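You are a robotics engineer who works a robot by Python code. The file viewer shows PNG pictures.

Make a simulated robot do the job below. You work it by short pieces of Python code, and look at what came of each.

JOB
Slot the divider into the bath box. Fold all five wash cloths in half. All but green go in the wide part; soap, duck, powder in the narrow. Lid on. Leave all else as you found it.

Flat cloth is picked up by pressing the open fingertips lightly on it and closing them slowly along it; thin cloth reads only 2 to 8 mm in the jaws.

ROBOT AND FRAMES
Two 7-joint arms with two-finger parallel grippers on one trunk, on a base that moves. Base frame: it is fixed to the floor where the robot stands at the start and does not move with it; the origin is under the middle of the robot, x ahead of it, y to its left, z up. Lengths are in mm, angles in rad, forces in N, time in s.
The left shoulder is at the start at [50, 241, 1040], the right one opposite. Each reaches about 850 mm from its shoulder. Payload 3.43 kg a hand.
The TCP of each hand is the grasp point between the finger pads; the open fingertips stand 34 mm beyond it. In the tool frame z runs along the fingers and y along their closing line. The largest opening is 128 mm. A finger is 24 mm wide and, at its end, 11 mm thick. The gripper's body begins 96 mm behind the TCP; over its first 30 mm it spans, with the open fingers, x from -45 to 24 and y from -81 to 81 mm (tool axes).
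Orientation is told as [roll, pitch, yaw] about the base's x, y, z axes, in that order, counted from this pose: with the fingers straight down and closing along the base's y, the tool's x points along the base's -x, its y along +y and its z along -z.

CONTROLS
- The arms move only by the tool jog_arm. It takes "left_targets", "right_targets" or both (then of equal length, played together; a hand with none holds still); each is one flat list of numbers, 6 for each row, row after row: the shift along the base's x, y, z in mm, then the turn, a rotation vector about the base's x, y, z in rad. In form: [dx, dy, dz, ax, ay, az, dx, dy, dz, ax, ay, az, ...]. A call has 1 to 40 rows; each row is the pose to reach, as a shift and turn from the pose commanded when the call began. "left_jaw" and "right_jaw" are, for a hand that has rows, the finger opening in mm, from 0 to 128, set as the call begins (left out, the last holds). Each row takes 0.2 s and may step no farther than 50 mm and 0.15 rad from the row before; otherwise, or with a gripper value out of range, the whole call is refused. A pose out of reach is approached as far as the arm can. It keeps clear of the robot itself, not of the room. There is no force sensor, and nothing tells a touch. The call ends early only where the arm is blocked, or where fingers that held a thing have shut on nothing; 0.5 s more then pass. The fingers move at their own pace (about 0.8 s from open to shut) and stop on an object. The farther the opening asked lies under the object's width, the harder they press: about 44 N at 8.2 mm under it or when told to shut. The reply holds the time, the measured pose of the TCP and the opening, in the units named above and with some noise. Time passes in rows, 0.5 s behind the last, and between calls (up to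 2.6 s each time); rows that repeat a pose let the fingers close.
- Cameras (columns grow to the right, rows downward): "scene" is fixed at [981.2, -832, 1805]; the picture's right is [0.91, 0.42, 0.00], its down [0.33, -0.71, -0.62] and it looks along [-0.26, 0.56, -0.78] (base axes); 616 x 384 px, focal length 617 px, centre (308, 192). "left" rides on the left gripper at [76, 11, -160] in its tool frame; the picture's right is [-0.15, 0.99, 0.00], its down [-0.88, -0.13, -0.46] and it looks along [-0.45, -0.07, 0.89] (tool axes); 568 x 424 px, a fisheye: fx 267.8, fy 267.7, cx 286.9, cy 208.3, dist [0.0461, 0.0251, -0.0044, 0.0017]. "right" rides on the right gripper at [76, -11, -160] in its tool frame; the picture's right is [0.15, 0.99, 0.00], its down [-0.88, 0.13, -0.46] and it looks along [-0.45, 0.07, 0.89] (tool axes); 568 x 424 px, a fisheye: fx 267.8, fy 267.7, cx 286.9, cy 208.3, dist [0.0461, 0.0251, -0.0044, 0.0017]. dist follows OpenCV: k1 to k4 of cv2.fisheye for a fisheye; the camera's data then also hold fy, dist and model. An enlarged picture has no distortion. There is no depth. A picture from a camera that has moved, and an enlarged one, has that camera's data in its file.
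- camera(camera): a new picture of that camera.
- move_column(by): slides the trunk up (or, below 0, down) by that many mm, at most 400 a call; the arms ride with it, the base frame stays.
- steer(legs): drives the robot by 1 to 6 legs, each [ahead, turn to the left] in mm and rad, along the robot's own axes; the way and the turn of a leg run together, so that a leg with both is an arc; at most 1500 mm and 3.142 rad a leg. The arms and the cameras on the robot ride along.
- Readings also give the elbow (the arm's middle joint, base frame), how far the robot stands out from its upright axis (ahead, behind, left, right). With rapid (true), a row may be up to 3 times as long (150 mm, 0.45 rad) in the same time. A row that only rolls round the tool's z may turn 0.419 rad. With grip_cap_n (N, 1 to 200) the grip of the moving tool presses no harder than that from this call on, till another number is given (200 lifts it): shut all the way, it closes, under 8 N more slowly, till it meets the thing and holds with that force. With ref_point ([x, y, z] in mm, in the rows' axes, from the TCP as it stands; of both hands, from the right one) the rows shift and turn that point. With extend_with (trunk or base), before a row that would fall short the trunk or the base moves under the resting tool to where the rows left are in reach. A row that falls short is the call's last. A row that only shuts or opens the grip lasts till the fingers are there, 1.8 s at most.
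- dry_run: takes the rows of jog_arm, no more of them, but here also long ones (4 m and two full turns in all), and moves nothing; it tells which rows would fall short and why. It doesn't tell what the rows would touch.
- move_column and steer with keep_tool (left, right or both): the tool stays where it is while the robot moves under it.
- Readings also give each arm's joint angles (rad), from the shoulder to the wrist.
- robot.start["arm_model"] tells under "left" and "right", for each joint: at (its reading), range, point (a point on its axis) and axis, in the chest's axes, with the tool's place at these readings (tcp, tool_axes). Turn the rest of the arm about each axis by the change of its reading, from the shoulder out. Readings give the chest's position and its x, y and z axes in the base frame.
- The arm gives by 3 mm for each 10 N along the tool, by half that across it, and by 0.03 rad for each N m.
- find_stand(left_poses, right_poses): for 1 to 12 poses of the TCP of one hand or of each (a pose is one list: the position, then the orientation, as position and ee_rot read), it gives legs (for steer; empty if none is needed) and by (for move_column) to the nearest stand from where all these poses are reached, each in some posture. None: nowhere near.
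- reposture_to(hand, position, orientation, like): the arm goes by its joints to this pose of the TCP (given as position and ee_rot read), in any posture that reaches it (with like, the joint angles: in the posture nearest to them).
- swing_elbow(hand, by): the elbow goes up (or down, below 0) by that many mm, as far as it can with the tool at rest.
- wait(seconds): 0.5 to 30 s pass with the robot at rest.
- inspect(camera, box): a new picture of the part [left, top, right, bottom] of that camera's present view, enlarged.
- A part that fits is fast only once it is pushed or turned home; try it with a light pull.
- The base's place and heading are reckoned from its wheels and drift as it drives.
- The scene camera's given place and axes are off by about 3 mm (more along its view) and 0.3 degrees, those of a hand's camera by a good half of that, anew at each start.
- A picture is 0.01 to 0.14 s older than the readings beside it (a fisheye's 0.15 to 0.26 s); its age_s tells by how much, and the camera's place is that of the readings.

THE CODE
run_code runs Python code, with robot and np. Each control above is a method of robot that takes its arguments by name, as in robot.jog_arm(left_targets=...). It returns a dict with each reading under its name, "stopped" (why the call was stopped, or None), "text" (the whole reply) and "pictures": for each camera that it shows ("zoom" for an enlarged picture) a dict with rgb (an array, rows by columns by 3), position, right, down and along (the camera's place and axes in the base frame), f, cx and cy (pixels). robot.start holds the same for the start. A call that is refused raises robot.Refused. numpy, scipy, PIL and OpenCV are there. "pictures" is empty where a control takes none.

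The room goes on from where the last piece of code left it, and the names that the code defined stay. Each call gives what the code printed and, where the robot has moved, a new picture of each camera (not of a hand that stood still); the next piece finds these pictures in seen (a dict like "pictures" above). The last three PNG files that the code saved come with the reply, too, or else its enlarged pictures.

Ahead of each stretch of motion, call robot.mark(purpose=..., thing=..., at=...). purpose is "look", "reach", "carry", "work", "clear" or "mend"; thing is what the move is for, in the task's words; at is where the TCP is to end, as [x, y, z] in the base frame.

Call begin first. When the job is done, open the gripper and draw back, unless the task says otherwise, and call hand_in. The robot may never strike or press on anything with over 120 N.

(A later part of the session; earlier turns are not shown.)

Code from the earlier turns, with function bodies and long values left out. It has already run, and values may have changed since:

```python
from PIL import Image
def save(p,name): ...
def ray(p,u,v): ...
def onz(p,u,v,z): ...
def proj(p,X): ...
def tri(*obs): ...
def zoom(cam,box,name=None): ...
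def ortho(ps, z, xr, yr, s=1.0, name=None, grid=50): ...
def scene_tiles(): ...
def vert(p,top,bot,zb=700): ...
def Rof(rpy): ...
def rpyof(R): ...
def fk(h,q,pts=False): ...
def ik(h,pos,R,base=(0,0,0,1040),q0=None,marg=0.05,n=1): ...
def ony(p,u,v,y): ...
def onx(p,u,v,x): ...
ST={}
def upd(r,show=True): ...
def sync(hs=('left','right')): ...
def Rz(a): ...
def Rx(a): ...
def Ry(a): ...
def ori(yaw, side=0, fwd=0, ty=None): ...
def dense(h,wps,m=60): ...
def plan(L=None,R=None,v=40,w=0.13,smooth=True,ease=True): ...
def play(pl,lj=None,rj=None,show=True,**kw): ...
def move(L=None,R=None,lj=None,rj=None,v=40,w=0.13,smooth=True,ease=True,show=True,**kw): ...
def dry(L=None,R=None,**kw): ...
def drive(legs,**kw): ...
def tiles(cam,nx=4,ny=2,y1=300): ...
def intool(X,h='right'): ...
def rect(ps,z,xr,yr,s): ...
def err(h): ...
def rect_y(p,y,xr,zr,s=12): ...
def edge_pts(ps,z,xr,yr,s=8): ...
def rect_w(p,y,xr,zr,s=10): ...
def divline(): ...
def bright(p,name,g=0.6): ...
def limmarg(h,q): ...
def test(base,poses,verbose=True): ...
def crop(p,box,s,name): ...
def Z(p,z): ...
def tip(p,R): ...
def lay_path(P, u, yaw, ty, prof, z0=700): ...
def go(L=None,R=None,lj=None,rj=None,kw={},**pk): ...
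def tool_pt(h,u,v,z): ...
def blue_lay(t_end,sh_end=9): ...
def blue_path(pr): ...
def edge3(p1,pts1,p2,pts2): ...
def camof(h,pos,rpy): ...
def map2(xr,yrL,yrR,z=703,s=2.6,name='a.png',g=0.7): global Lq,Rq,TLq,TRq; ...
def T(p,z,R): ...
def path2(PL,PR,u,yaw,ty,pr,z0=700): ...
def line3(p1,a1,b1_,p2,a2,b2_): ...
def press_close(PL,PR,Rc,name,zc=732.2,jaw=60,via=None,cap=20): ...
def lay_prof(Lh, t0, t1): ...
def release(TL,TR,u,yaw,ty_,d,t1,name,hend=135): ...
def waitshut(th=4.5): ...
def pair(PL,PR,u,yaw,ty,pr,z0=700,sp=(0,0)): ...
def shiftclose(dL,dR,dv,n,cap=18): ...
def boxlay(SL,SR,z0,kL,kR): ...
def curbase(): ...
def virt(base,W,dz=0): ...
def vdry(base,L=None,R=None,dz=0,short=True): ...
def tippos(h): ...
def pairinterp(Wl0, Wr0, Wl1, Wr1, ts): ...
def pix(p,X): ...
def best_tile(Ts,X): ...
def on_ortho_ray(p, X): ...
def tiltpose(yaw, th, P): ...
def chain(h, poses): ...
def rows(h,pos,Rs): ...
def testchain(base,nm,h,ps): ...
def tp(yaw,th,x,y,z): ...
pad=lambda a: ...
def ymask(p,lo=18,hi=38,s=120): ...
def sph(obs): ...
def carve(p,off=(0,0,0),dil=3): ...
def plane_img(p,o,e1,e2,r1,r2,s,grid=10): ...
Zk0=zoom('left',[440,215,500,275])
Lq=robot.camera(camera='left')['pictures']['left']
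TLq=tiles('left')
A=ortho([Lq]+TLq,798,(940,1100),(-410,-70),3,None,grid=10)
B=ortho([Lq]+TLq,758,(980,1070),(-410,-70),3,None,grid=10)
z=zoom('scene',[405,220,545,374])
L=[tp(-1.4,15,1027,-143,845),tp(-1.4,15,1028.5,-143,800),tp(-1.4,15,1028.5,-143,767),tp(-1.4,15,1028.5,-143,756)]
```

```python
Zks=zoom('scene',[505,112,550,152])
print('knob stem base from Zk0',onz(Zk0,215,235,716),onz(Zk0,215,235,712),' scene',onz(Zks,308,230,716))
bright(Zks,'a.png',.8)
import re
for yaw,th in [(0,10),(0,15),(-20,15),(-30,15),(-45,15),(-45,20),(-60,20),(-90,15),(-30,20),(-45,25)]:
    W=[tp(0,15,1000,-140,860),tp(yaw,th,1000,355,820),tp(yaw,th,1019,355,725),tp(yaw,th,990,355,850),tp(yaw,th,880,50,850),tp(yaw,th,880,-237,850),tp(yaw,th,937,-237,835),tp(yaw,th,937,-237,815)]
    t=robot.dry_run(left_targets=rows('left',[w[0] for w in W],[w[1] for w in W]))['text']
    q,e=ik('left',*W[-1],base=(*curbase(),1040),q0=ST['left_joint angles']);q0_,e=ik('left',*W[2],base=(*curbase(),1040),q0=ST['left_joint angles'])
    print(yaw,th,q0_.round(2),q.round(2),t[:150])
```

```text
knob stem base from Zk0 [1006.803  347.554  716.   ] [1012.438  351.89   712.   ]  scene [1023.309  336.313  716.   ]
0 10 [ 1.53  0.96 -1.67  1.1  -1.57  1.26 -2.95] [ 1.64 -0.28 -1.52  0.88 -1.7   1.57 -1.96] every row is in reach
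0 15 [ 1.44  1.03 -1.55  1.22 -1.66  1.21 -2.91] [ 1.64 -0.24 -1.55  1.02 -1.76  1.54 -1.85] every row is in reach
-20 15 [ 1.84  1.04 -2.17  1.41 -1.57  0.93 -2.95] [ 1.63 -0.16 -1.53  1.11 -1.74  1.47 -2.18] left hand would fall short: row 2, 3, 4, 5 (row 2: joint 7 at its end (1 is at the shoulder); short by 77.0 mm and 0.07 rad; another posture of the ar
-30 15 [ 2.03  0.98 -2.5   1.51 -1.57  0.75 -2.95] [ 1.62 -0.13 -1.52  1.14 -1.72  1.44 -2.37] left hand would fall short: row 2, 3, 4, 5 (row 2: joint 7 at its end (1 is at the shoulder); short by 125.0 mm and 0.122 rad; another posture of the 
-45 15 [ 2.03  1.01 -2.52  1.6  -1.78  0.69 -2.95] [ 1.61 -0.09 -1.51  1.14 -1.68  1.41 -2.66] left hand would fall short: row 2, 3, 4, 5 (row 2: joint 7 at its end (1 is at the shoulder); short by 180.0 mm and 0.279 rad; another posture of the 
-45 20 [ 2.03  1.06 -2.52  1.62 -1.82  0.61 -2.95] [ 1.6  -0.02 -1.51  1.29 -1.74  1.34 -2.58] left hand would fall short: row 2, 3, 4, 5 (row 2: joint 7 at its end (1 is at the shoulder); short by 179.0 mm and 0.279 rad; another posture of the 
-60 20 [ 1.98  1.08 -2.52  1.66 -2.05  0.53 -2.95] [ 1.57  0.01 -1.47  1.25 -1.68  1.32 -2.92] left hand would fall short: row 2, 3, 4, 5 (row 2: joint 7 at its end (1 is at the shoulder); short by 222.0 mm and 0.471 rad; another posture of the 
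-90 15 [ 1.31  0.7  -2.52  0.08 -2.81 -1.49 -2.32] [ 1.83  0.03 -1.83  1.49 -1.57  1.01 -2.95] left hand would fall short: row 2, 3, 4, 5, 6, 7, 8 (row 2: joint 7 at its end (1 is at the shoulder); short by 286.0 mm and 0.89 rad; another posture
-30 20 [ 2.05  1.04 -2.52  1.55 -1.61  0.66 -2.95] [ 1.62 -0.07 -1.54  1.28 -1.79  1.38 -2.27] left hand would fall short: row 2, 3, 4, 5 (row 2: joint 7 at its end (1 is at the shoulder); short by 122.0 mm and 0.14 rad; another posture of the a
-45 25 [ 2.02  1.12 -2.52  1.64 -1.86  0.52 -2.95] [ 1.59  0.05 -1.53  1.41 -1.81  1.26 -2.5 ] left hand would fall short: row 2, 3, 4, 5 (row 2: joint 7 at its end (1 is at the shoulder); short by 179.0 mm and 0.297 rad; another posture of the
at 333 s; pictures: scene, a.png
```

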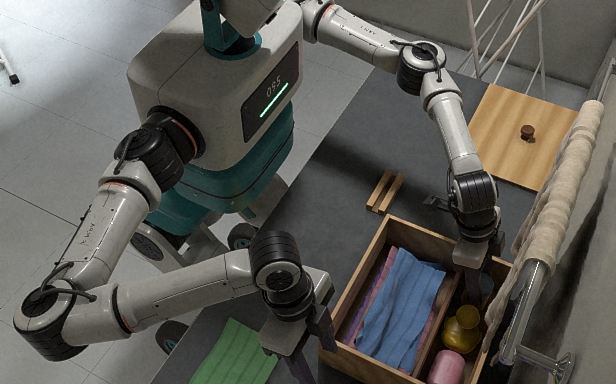

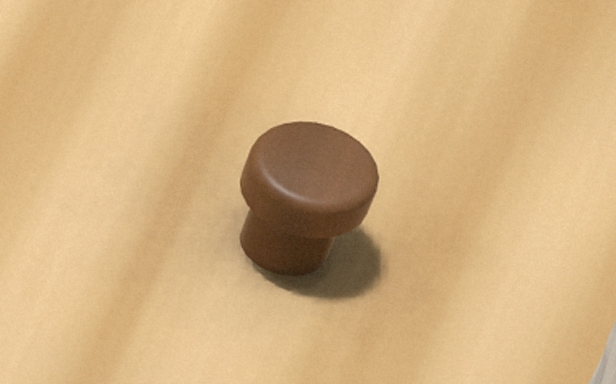

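```python
for yaw,th in [(8,12),(12,12),(8,15),(15,15)]:
    W=[tp(0,15,1000,-140,860),tp(yaw,th,1000,355,820),tp(yaw,th,1019,355,725),tp(yaw,th,990,355,850),tp(yaw,th,880,50,850),tp(yaw,th,880,-237,850),tp(yaw,th,937,-237,835),tp(yaw,th,937,-247,812)]
    print(yaw,th,robot.dry_run(left_targets=rows('left',[w[0] for w in W],[w[1] for w in W]))['text'][:140])
robot.mark(purpose='clear',thing='powder',at=[995,-138,875])
move([(None,None)],None,lj=56,grip_cap_n=200,ease=False,show=False)
r=go([tp(-1.4,15,1025,-143,792),tp(-1.4,15,1005,-140,845)],None,v=[14,30])
```

```text
8 12 left hand would fall short: row 8 (row 8: the arm would meet the robot's body; short by 22.0 mm and 0.0 rad; no clear posture reaches the la
12 12 left hand would fall short: row 7, 8 (row 7: the arm would meet the robot's body; short by 7.0 mm and 0.0 rad; no clear posture reaches the 
8 15 left hand would fall short: row 8 (row 8: the arm would meet the robot's body; short by 8.0 mm and 0.0 rad; no clear posture reaches the las
15 15 left hand would fall short: row 7, 8 (row 7: the arm would meet the robot's body; short by 10.0 mm and 0.0 rad; no clear posture reaches the
stopped: None | t 335.6
left [996.8, -139.5, 878.0] [-0.003, -0.264, -0.023] open 55.6 q [1.686, -0.005, -1.524, 1.051, -1.723, 1.536, -2.084] elb [779.0, 118.0, 1075.0]
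right [831.8, -469.3, 913.2] [-0.002, -0.26, -0.026] open 60.1 q [1.906, 1.354, -1.595, 2.037, -1.534, 1.607, -2.459] elb [533.0, -635.0, 1067.0]
base [417.5, -90.8, -0.029] chest [415.8, -91.9, 1038.9]
left err [0.6 0.3 0.2] [-0.003 -0.002  0.001] rows 6
at 336 s; pictures: scene, left
```

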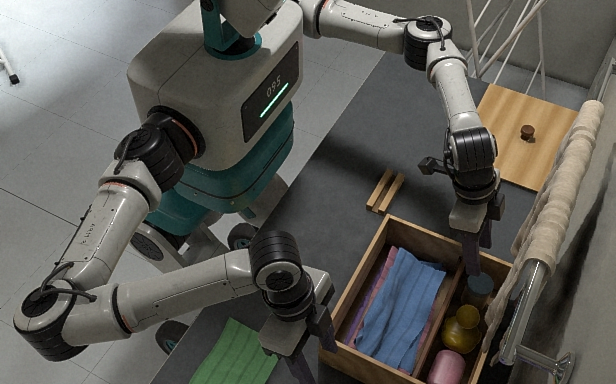

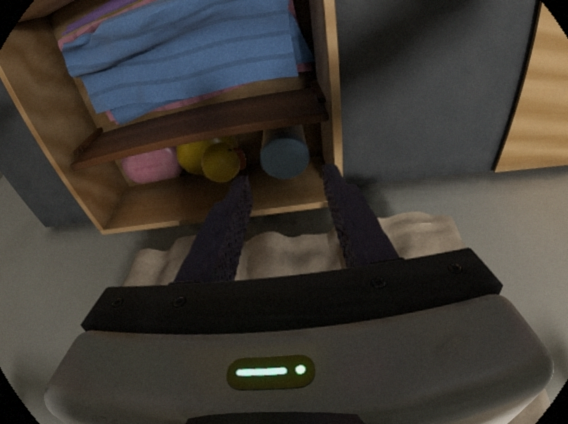

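```python
for yaw,th in [(135,-15),(135,-20),(120,-15),(150,-15),(120,-12),(90,-12),(2,20)]:
    W=[tp(yaw/2,0,960,50,860),tp(yaw,th,1000,355,820),tp(yaw,th,1019,355,722),tp(yaw,th,990,355,850),tp(yaw,th,880,50,850),tp(yaw,th,890,-237,850),tp(yaw,th,937,-237,835),tp(yaw,th,937,-237,812),tp(yaw,th,937,-257,812)]
    q,e=ik('left',*W[-2],base=(*curbase(),1040),q0=[1.6,0,-1.5,1.1,-1.7,1.4,0]);q0_,e=ik('left',*W[2],base=(*curbase(),1040),q0=[1.6,0.8,-1.5,1.1,-1.7,1.4,0])
    print(yaw,th,q0_.round(2),q.round(2),robot.dry_run(left_targets=rows('left',[w[0] for w in W],[w[1] for w in W]))['text'][:120])
Lx=robot.camera(camera='left')['pictures']['left']; TLx=tiles('left')
Rx_=robot.camera(camera='right')['pictures']['right']; TRx=tiles('right')
A=ortho([Rx_]+TRx,798,(780,1100),(-410,-60),2.6,None,grid=20); bright({'rgb':A},'a.png',.7)
Zb=zoom('scene',[310,205,530,384]); bright(Zb,'b.png',.7)
Zc=zoom('scene',[400,260,510,384]); bright(Zc,'c.png',.6)
```

```text
135 -15 [ 1.38  0.96 -1.42  0.94 -1.47  1.32 -0.82] [ 1.59 -0.09 -1.49  1.14 -1.71  1.42  0.48] every row is in reach
135 -20 [ 1.33  1.02 -1.38  0.98 -1.41  1.25 -0.85] [ 1.57 -0.02 -1.48  1.29 -1.78  1.36  0.56] every row is in reach
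120 -15 [ 1.38  0.88 -1.38  0.77 -1.45  1.41 -1.17] [ 1.58 -0.08 -1.47  1.11 -1.65  1.41  0.17] every row is in reach
150 -15 [ 1.39  1.01 -1.46  1.06 -1.52  1.25 -0.47] [ 1.6  -0.13 -1.5   1.14 -1.75  1.46  0.77] every row is in reach
120 -12 [ 1.4   0.86 -1.41  0.77 -1.48  1.42 -1.14] [ 1.59 -0.13 -1.47  1.02 -1.63  1.46  0.13] every row is in reach
90 -12 [ 1.44  0.62 -1.37  0.3  -1.52  1.57 -1.88] [ 1.57 -0.17 -1.42  0.87 -1.56  1.5  -0.51] every row is in reach
2 20 [ 1.47  1.1  -1.63  1.34 -1.7   1.08 -2.8 ] [ 1.71 -0.23 -1.68  1.12 -1.73  1.45 -1.71] every row is in reach
at 336 s; pictures: scene, a.png, b.png, c.png
```

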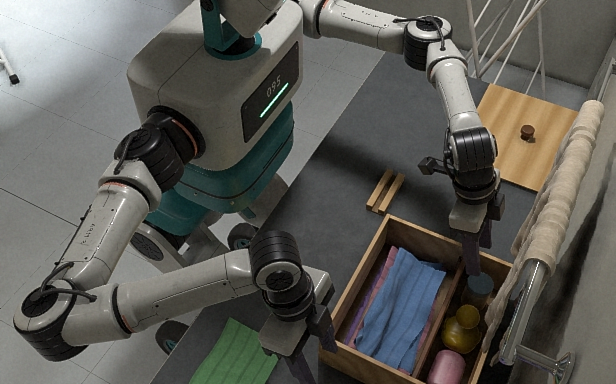

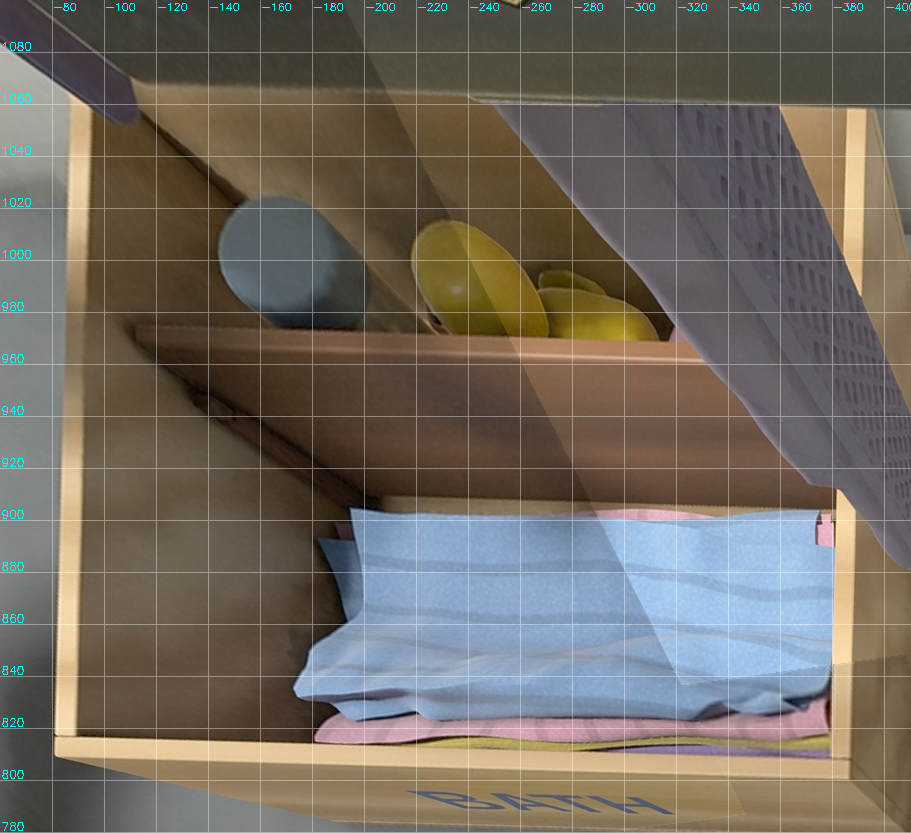

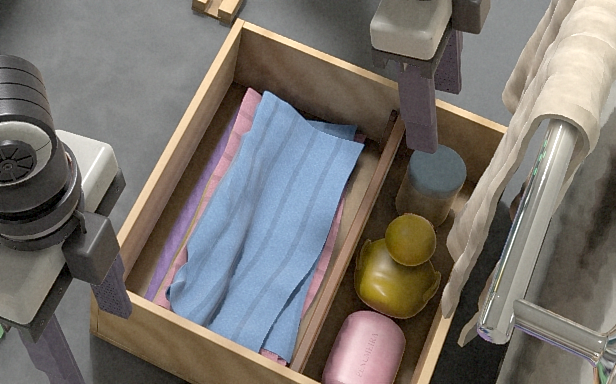

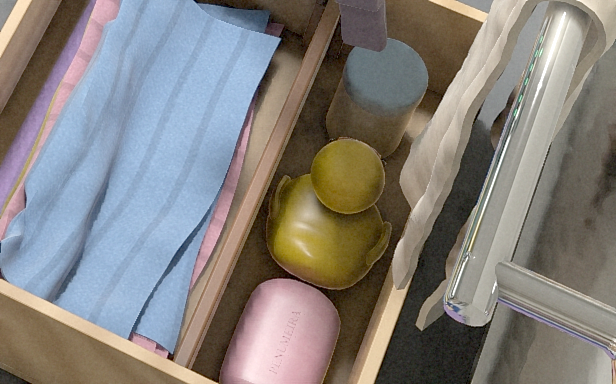

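```python
robot.mark(purpose='reach',thing='lid',at=[1005,355,762])
L=[tp(25,10,965,-50,865),tp(65,0,955,90,865),tp(105,-8,975,240,845),tp(140,-15,1000,358,790)]
r=go(L,None,lj=60,v=45,w=0.145)
```

```text
stopped: None | t 340.0
left [993.9, 364.3, 823.2] [0.0, 0.265, 2.445] open 59.6 q [1.491, 1.065, -1.396, 1.114, -1.496, 1.433, -0.634] elb [646.0, 405.0, 1029.0]
right [831.7, -469.4, 913.2] [-0.002, -0.26, -0.026] open 60.1 q [1.906, 1.354, -1.595, 2.037, -1.536, 1.607, -2.459] elb [533.0, -635.0, 1067.0]
base [417.4, -90.8, -0.029] chest [415.8, -91.9, 1039.3]
left err [0.6 0.6 0.4] [-0.002 -0.002  0.002] rows 19
at 340 s; pictures: scene, left
```

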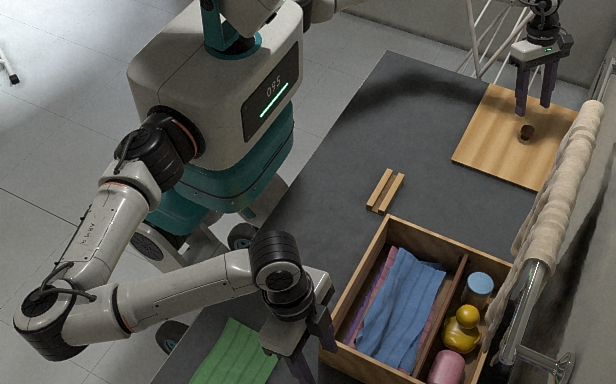

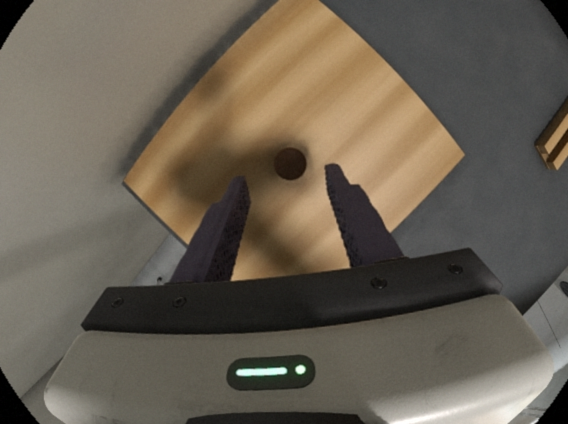

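```python
Lh=robot.camera(camera='left')['pictures']['left']; TLh=tiles('left')
Zk1=zoom('left',[240,110,330,200]); bright(Zk1,'b.png',.7)
A=ortho([Lh]+TLh,716,(850,1170),(170,530),2.6,None,grid=20); bright({'rgb':A},'a.png',.9)
print(Lh['position'])
```

```text
[1010.9  335.8  998. ]
at 340 s; pictures: b.png, a.png
```

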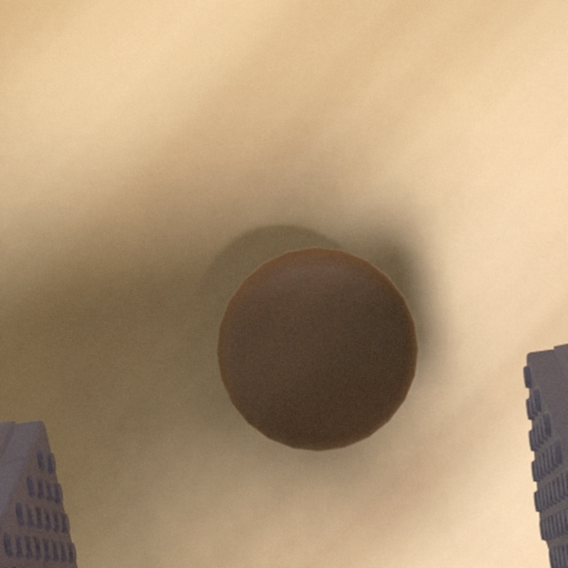

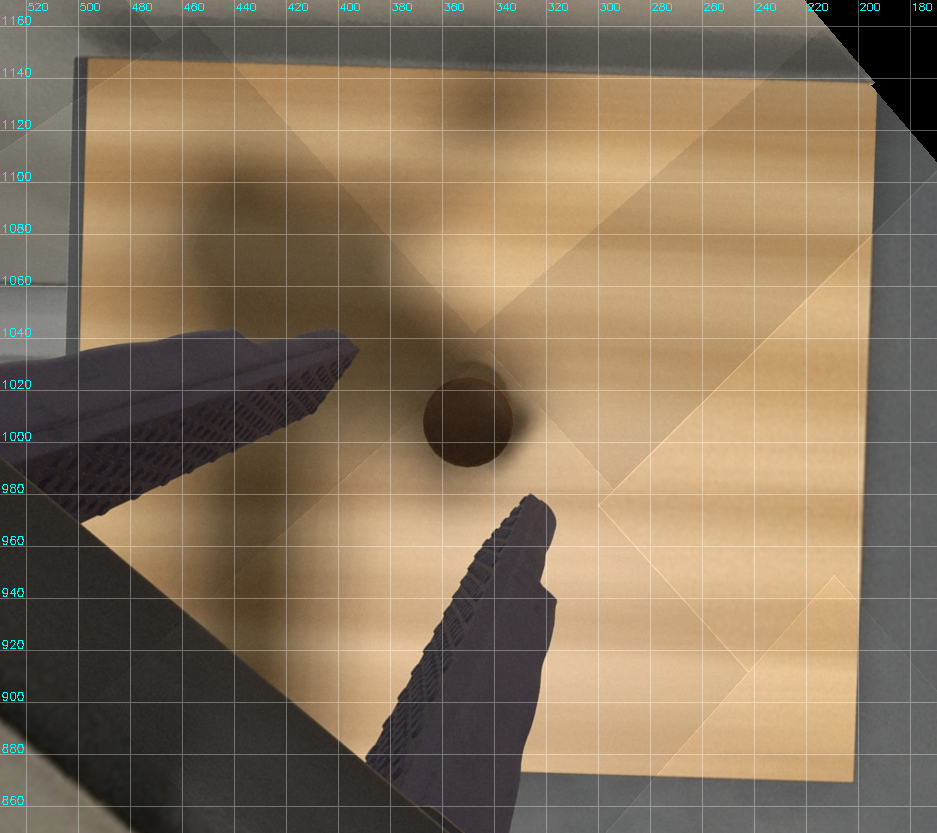

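```python
print(tri((Zk1,317,349),(Zk0,318,322)))
r=go([tp(140,-15,1005.2,350.3,747),tp(140,-15,1010.7,345.6,721.5)],None,lj=52,v=[18,10])
if r and not r['stopped'] and abs(err('left')[0][2])<2:
    r=move([(None,None)],None,lj=10,grip_cap_n=45,ease=False)
```

```text
(array([1006.8,  350.6,  739.4]), [2.2, 2.2])
stopped: None | t 341.8
left [1004.3, 351.8, 754.5] [0.0, 0.265, 2.445] open 51.7 q [1.361, 1.012, -1.412, 1.068, -1.499, 1.286, -0.646] elb [657.0, 395.0, 1005.0]
right [831.7, -469.3, 913.2] [-0.002, -0.26, -0.026] open 60.1 q [1.906, 1.354, -1.595, 2.037, -1.536, 1.607, -2.457] elb [533.0, -635.0, 1067.0]
base [417.5, -90.8, -0.029] chest [415.7, -91.9, 1039.3]
left err [0.3 0.5 0.2] [-0.002 -0.002  0.002] rows 7
stopped: None | t 342.5
left [1004.2, 351.5, 754.4] [0.0, 0.265, 2.445] open 30.9 q [1.361, 1.011, -1.412, 1.068, -1.499, 1.286, -0.648] elb [657.0, 395.0, 1005.0]
right [831.7, -469.4, 913.3] [-0.002, -0.26, -0.026] open 60.1 q [1.906, 1.354, -1.595, 2.037, -1.536, 1.607, -2.457] elb [533.0, -635.0, 1067.0]
base [417.4, -90.8, -0.029] chest [415.7, -91.9, 1039.3]
left err [0.2 0.2 0.1] [-0.002 -0.002  0.002] rows 1
at 343 s; pictures: scene, left
```

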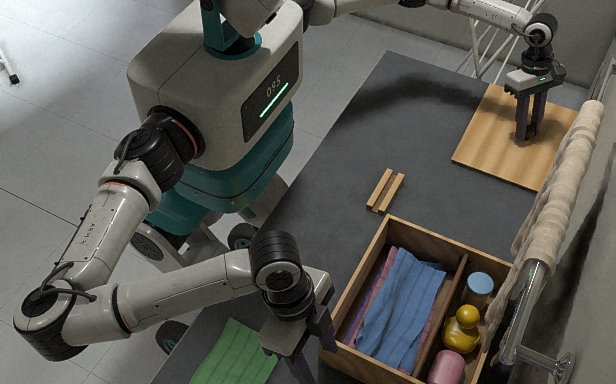

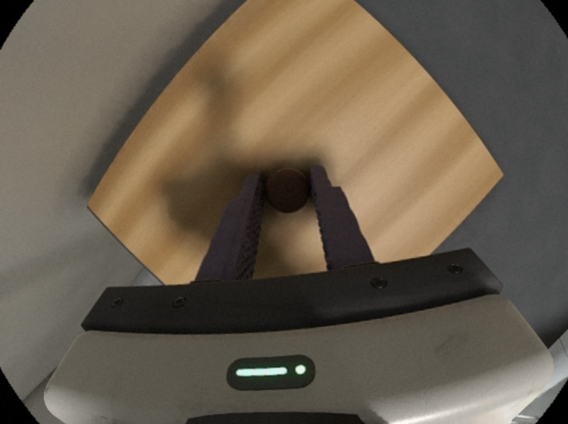

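```python
def lidc():
    return [zoom('left',b) for b in ([65,185,115,235],[480,150,530,200])]
C0=lidc(); Lg0=robot.camera(camera='left')['pictures']['left']; TLg0=tiles('left'); pose0=(np.array(ST['left_position']),Rof(ST['left_ee_rot']))
robot.mark(purpose='carry',thing='lid',at=[936,-235,846])
r=go([tp(140,-15,1009,345.6,730),tp(140,-15,985,338,770)],None,v=[6,16])
```

```text
stopped: None | t 344.1
left [979.1, 343.9, 803.1] [0.0, 0.265, 2.445] open 30.9 q [1.431, 1.117, -1.388, 1.264, -1.511, 1.379, -0.541] elb [632.0, 413.0, 1022.0]
right [832.0, -469.2, 913.2] [-0.002, -0.26, -0.026] open 60.1 q [1.906, 1.354, -1.595, 2.037, -1.536, 1.607, -2.459] elb [533.0, -635.0, 1067.0]
base [417.5, -90.8, -0.029] chest [416.0, -91.7, 1039.3]
left err [0.8 0.2 0.3] [-0.002 -0.002  0.002] rows 6
at 344 s; pictures: scene, left, 1408_zoom.png, 1409_zoom.png, 1410_zoom.png
```

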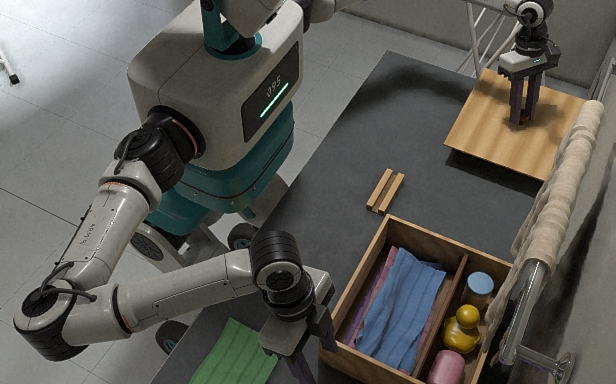

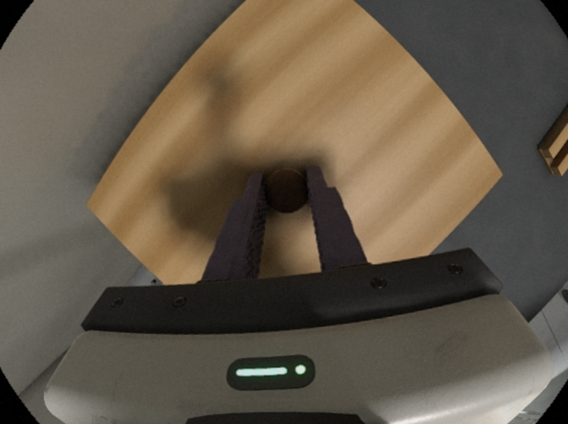

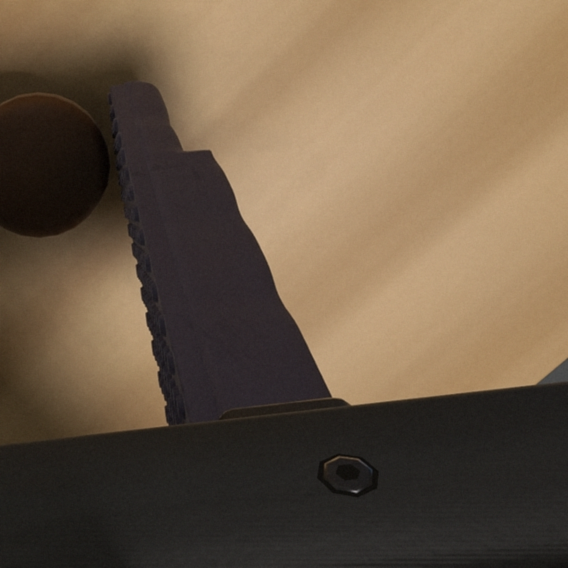

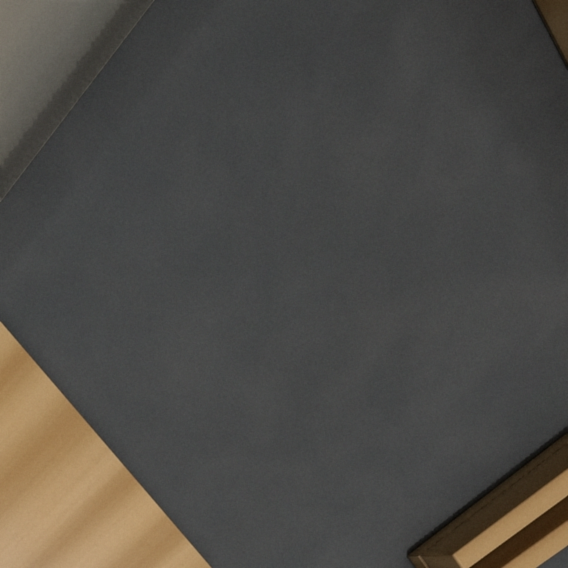

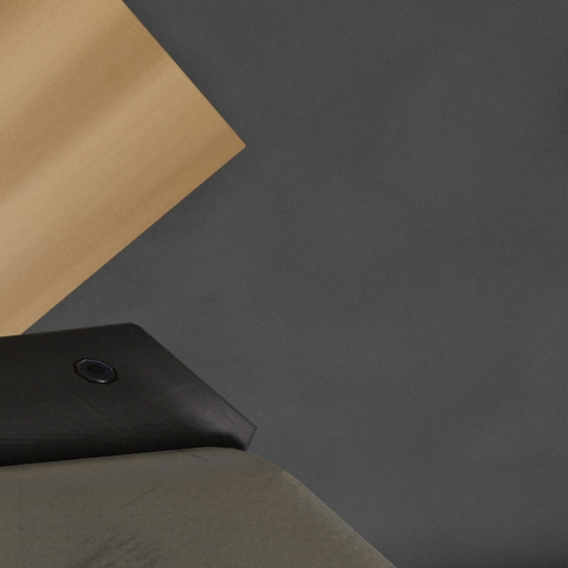

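```python
C1=lidc()
im=np.vstack([np.hstack([c['rgb'] for c in C0]),np.hstack([c['rgb'] for c in C1])]); Image.fromarray(im).resize((760,760)).save('a.png')
z=zoom('scene',[430,55,600,205]); bright(z,'b.png',.9)
z=zoom('scene',[435,120,505,175]); bright(z,'c.png',.7)
```

```text
at 344 s; pictures: a.png, b.png, c.png
```

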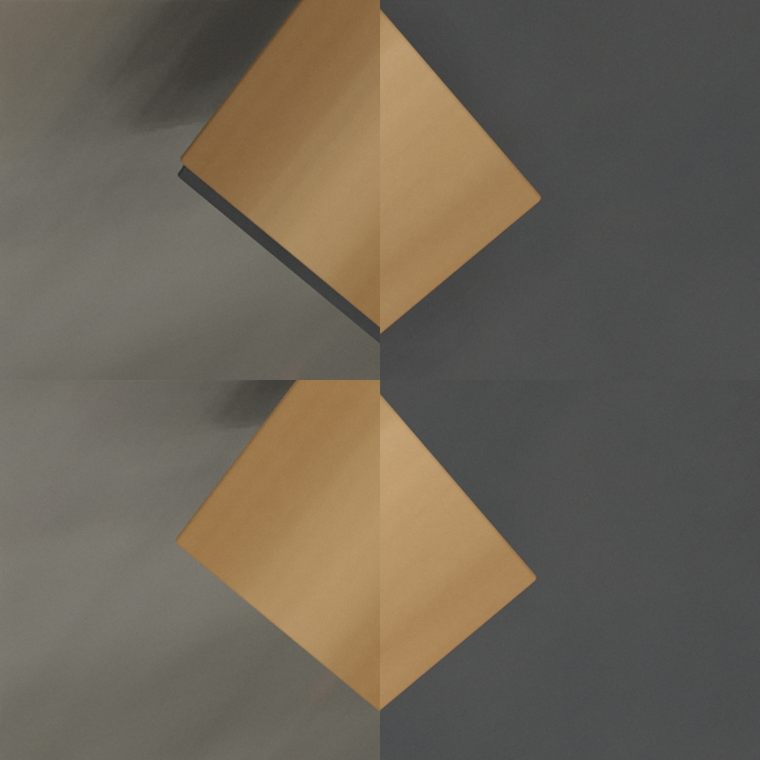

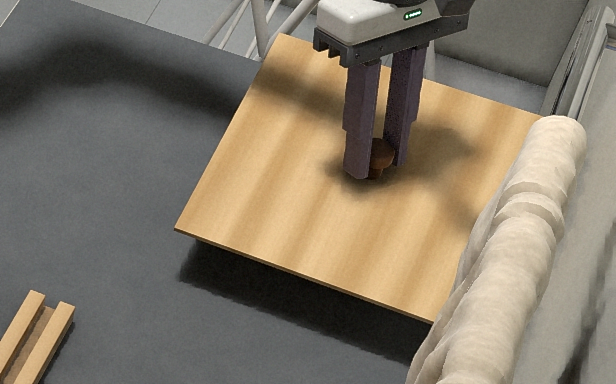

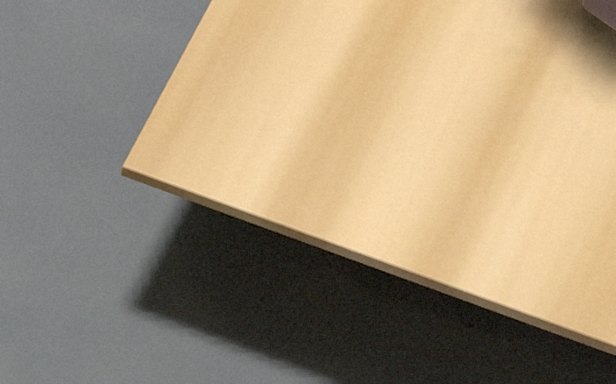

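```python
yl=140.35
L=[tp(140,-15,935,290,825),tp(140,-15,898,170,845),tp(yl,-15,895,-150,845),tp(yl,-15,900,-228,835),tp(yl,-15,918,-240,828),tp(yl,-15,941.8,-241.2,827)]
r=go(L,None,v=[25,32,36,25,14,10])
```

```text
stopped: None | t 349.3
left [935.6, -235.9, 859.9] [0.002, 0.258, 2.452] open 30.9 q [1.623, -0.131, -1.477, 1.086, -1.7, 1.45, 0.559] elb [775.0, 79.0, 1058.0]
right [832.0, -469.4, 913.0] [-0.002, -0.26, -0.026] open 60.1 q [1.906, 1.354, -1.597, 2.037, -1.536, 1.606, -2.457] elb [533.0, -635.0, 1067.0]
base [417.5, -90.8, -0.029] chest [416.0, -92.0, 1039.6]
left err [ 0.6 -0.3  0.1] [0.001 0.004 0.002] rows 25
at 349 s; pictures: scene, left
```

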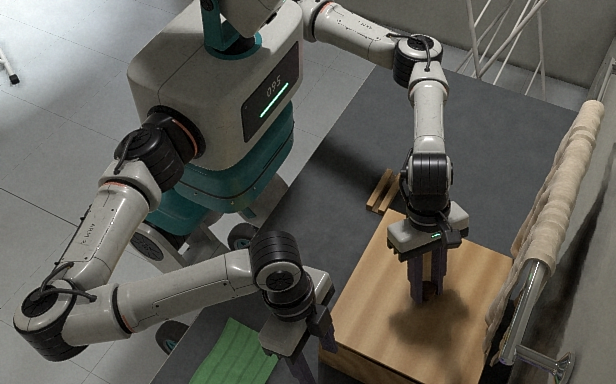

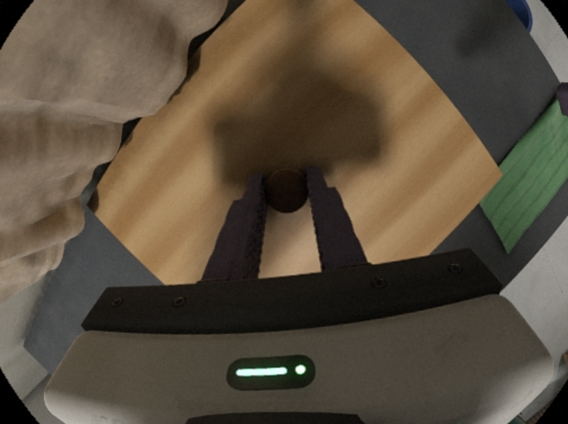

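```python
Ry_=robot.camera(camera='right')['pictures']['right']; TRy=tiles('right')
print(Ry_['position'],Rx_['position'])
def zat(cam,p,X,r=22):
    uv=pix(p,X); H,W=p['rgb'].shape[:2]; return zoom(cam,[max(uv[0]-r,0),max(uv[1]-r,0),min(uv[0]+r,W),min(uv[1]+r,H)])
Sy=robot.camera(camera='scene')['pictures']['scene']
zNR=zat('right',Ry_,[800.5,-387,806]); zNL=zat('right',Ry_,[809,-81,806],16); zFR=zat('right',Ry_,[1070,-394,806],16)
im=np.hstack([z['rgb'] for z in (zNR,zNL,zFR)]); bright({'rgb':im},'a.png',.65)
sNL=zat('scene',Sy,[813,-90,806],14); sFL=zat('scene',Sy,[1060,-96,806],16); sNR=zat('scene',Sy,[815,-395,806],16); sE=zat('scene',Sy,[900,-398,806],14)
bright({'rgb':np.vstack([np.hstack([sNL['rgb'],sFL['rgb']]),np.hstack([sNR['rgb'],sE['rgb']])])},'b.png',.65)
```

```text
[ 717.1 -476.4 1047.8] [ 716.9 -476.3 1047.9]
at 349 s; pictures: a.png, b.png
```

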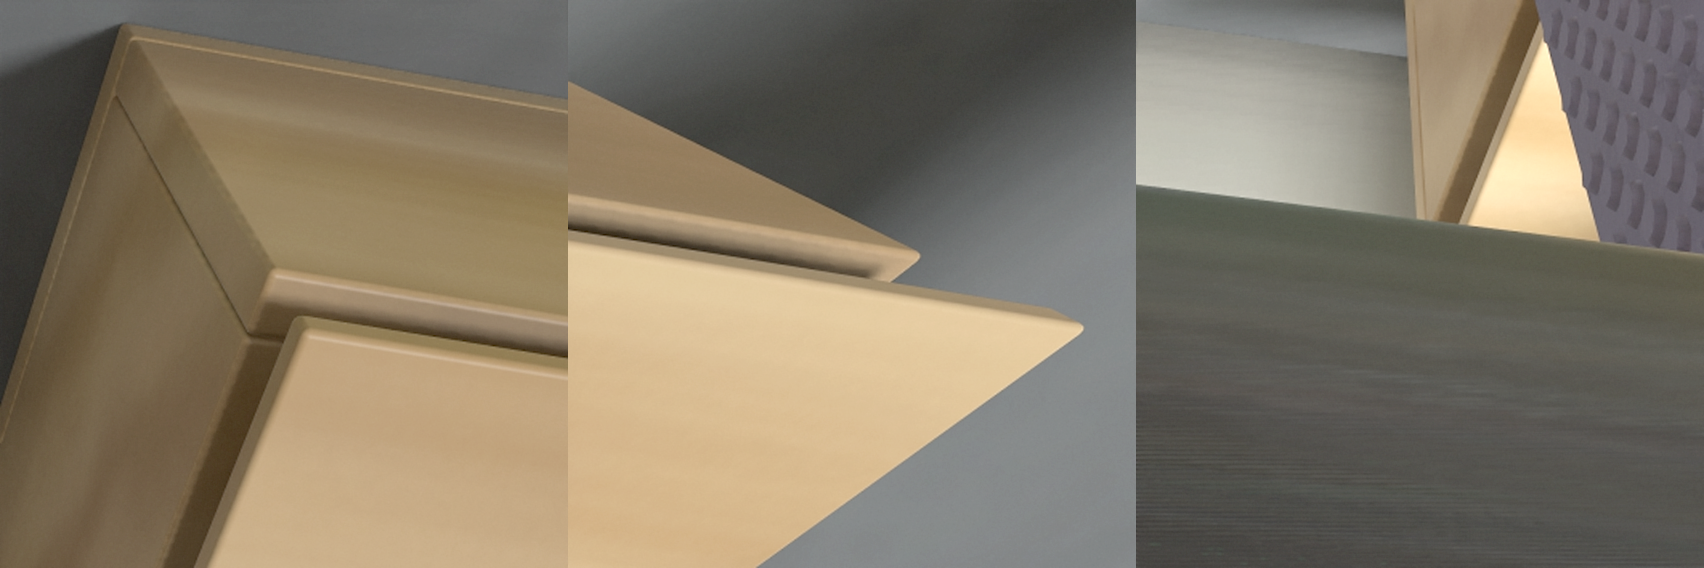

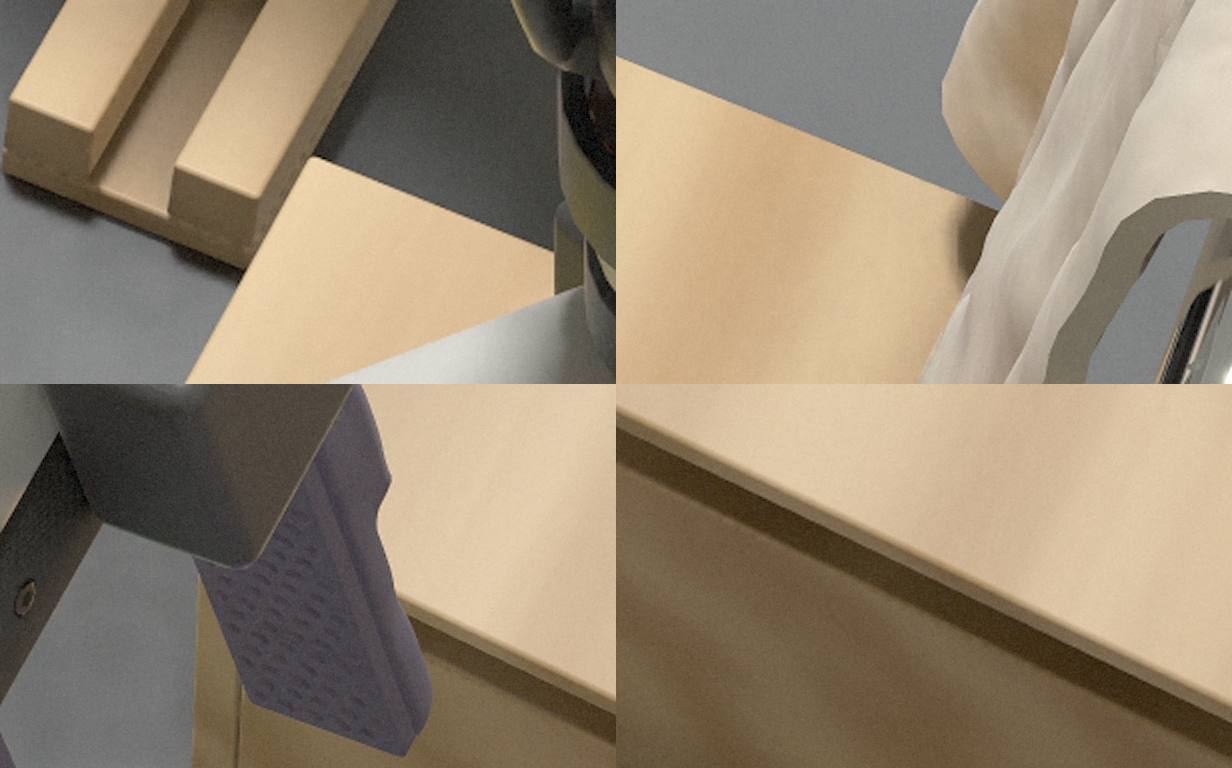

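```python
bNR=onz(zNR,274,268,798); bNL=onz(zNL,353,256,798)
for zt in (818.5,820.5,822.5):
    lNR=onz(zNR,309,335,zt); lNL=onz(zNL,516,328,zt)
    sb=onz(Zb,241.5,20.5,798); sl=onz(sNL,313,156,zt)
    print(zt,'NR',(lNR-bNR)[:2].round(1),'NL',(lNL-bNL)[:2].round(1),'scene NL',(sl-sb)[:2].round(1),'len',np.linalg.norm(lNR-lNL).round(1),np.linalg.norm(bNR-bNL).round(1))
    # right edge: far part
    e1=onz(zFR,1462-1136,222,zt) ; 
print('slab',[onz(zNR,298,317,z_).round(1) for z_ in (813,815.5)],onz(zNR,309,335,820.5))
# right side edge, in scene: lid top edge vs rim edge
for (p,ul,vl,ub_,vb) in ((sE,0,20,0,76),(sE,616,322,616,372)):
    print(onz(p,ul,vl,820.5).round(1),onz(p,ub_,vb,798).round(1))
print('far right: rim outer',onz(zFR,1427-1136,215,798).round(1),onz(zFR,1520-1136,10,798).round(1),'lid top',onz(zFR,1470-1136,222,820.5).round(1),onz(zFR,1545-1136,42,820.5).round(1))
```

```text
818.5 NR [-0.3 -1.1] NL [-1.7 -4.6] scene NL [-3.2 -1.2] len 302.1 305.6
820.5 NR [-1.1 -1.9] NL [-2.5 -8. ] scene NL [-2.8 -2.7] len 299.4 305.6
822.5 NR [-1.8 -2.7] NL [ -3.3 -11.4] scene NL [-2.5 -4.2] len 296.8 305.6
slab [array([ 800.3, -386.8,  813. ]), array([ 799.4, -387.8,  815.5])] [ 799.354 -387.829  820.5  ]
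[ 857.7 -398.2  820.5] [ 857.8 -395.2  798. ]
[ 940.2 -402.5  820.5] [ 941.5 -398.7  798. ]
far right: rim outer [1056.9 -394.5  798. ] [ 994.5 -390.4  798. ] lid top [1027.  -394.   820.5] [ 976.6 -392.4  820.5]
at 349 s; pictures: none, as the robot has not moved
```

```python
crop(Zb,(211,0,281,50),10,'a.png')
r=go([tp(yl,-15,942.6,-241,823),tp(yl,-15,942.6,-241,817)],None,v=[3,2.5])
```

```text
stopped: None | t 350.5
left [936.5, -235.0, 850.2] [0.002, 0.26, 2.45] open 30.9 q [1.607, -0.126, -1.487, 1.091, -1.71, 1.436, 0.557] elb [775.0, 81.0, 1053.0]
right [831.9, -469.4, 913.1] [-0.002, -0.26, -0.026] open 60.1 q [1.906, 1.354, -1.597, 2.037, -1.536, 1.606, -2.457] elb [533.0, -635.0, 1067.0]
base [417.5, -90.8, -0.029] chest [416.0, -91.9, 1039.6]
left err [0.7 0.4 0.4] [-0.     0.003 -0.   ] rows 5
at 351 s; pictures: scene, left, a.png
```

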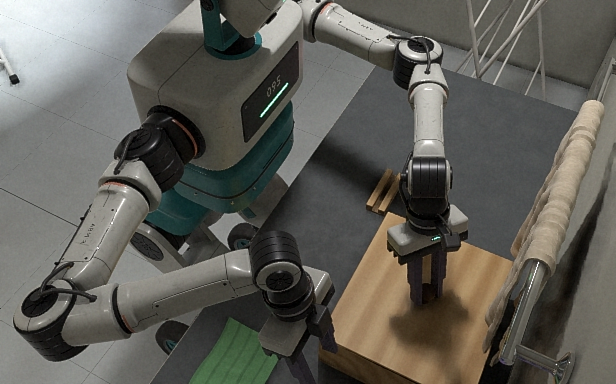

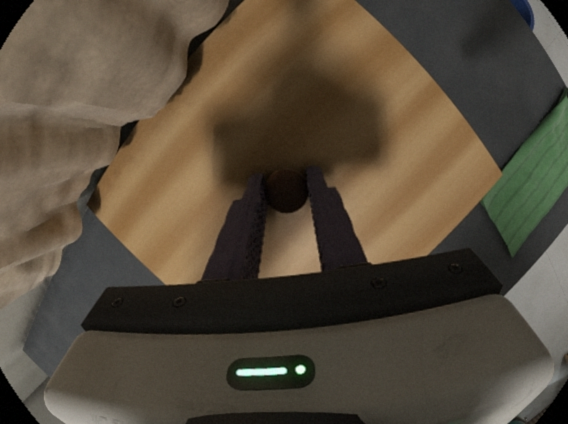

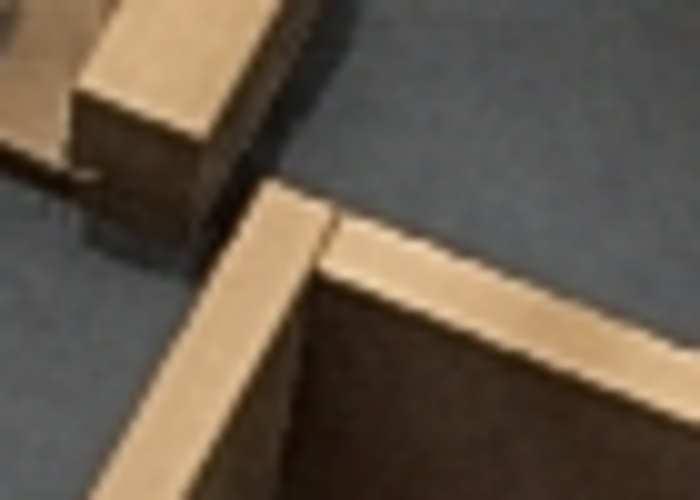

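```python
def lidcheck():
    global zNR,zNL,zFR,sNL,sE
    zNR=zat('right',Ry_,[800.5,-387,800],12); zNL=zat('right',Ry_,[809,-81,800],10); zFR=zat('right',Ry_,[1030,-393,800],12)
    im=np.hstack([z['rgb'] for z in (zNR,zNL,zFR)]); bright({'rgb':im},'a.png',.65)
    sNL=zat('scene',Sy,[813,-90,802],10); sE=zat('scene',Sy,[900,-398,800],10)
    bright({'rgb':np.hstack([sNL['rgb'],sE['rgb']])},'b.png',.65)
lidcheck(); C2=lidc()
im=np.vstack([np.hstack([c['rgb'] for c in C1]),np.hstack([c['rgb'] for c in C2])]); Image.fromarray(im).resize((760,760)).save('c.png')
```

```text
at 351 s; pictures: a.png, b.png, c.png
```

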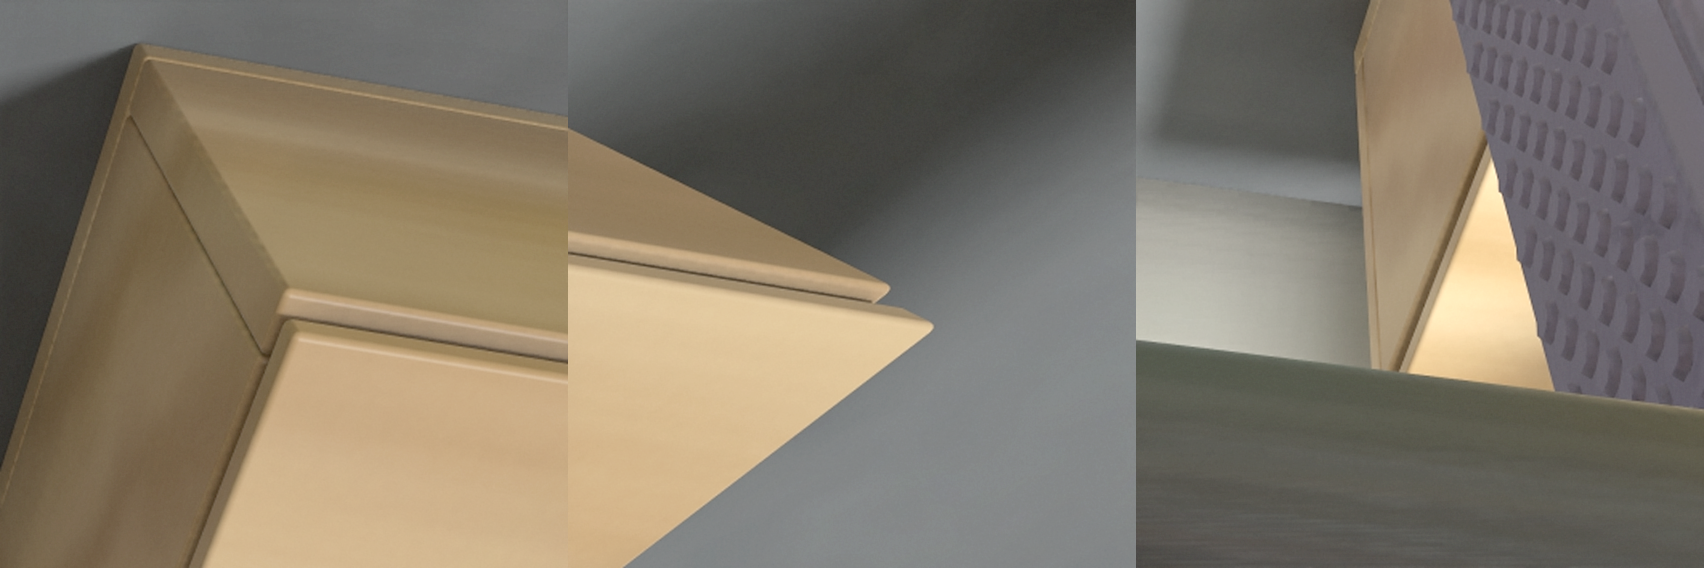

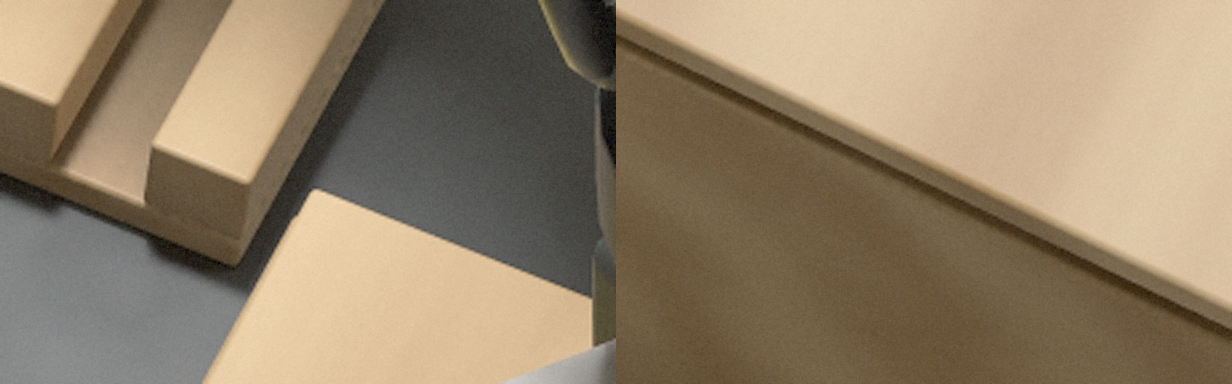

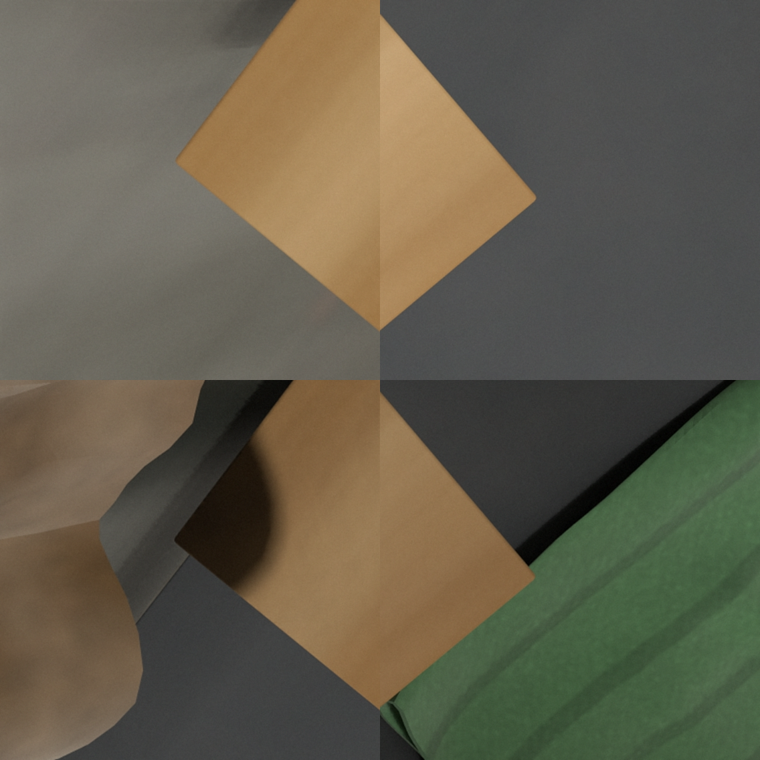

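```python
bNR=onz(zNR,286,289,798); bNL=onz(zNL,322,288,798); sb=onz(Zb,237.8,17.5,798)
for g_ in (2,3,4,5):
    lNR=onz(zNR,287,320,798+g_); lNL=onz(zNL,320,304,798+g_); lT=onz(zNL,366,327,798+g_+5); sl=onz(sNL,314,188,798+g_+5)
    print(g_,'NR',(lNR-bNR)[:2].round(1),'NL',(lNL-bNL)[:2].round(1),'NL top',(lT-bNL)[:2].round(1),'scene NL',(sl-sb)[:2].round(1))
```

```text
2 NR [2.8 0.7] NL [ 1.3 -1.1] NL top [ 1.5 -0.4] scene NL [ 1.9 -0.9]
3 NR [2.4 0.3] NL [ 0.9 -2.6] NL top [ 1.1 -2. ] scene NL [ 2.1 -1.6]
4 NR [ 2.1 -0.1] NL [ 0.5 -4.2] NL top [ 0.7 -3.6] scene NL [ 2.3 -2.4]
5 NR [ 1.7 -0.4] NL [ 0.1 -5.8] NL top [ 0.3 -5.2] scene NL [ 2.4 -3.1]
at 351 s; pictures: none, as the robot has not moved
```

```python
robot.mark(purpose='work',thing='lid',at=[934,-235,845])
r=go([tp(yl,-15,940.7,-240.7,816),tp(yl,-15,940.7,-240.7,810.5)],None,v=[2,2])
```

```text
stopped: None | t 351.6
left [934.6, -235.0, 847.3] [0.002, 0.262, 2.452] open 30.9 q [1.602, -0.124, -1.492, 1.101, -1.716, 1.431, 0.569] elb [776.0, 82.0, 1051.0]
right [831.6, -469.2, 913.5] [-0.002, -0.26, -0.026] open 60.1 q [1.906, 1.354, -1.597, 2.037, -1.536, 1.606, -2.457] elb [533.0, -635.0, 1068.0]
base [417.5, -90.8, -0.029] chest [415.5, -91.8, 1039.7]
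left err [0.7 0.1 4. ] [-0.002  0.001  0.002] rows 5
at 352 s; pictures: scene
```

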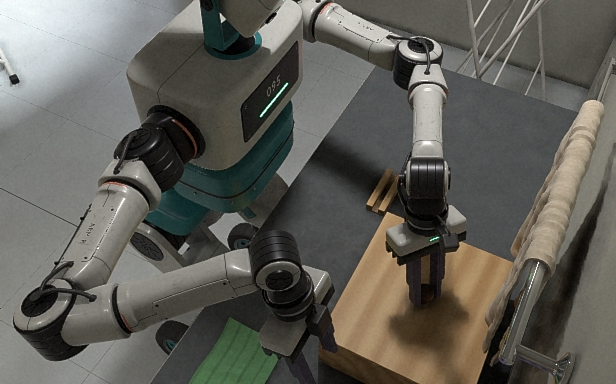

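```python
lidcheck()
```

```text
at 352 s; pictures: a.png, b.png
```

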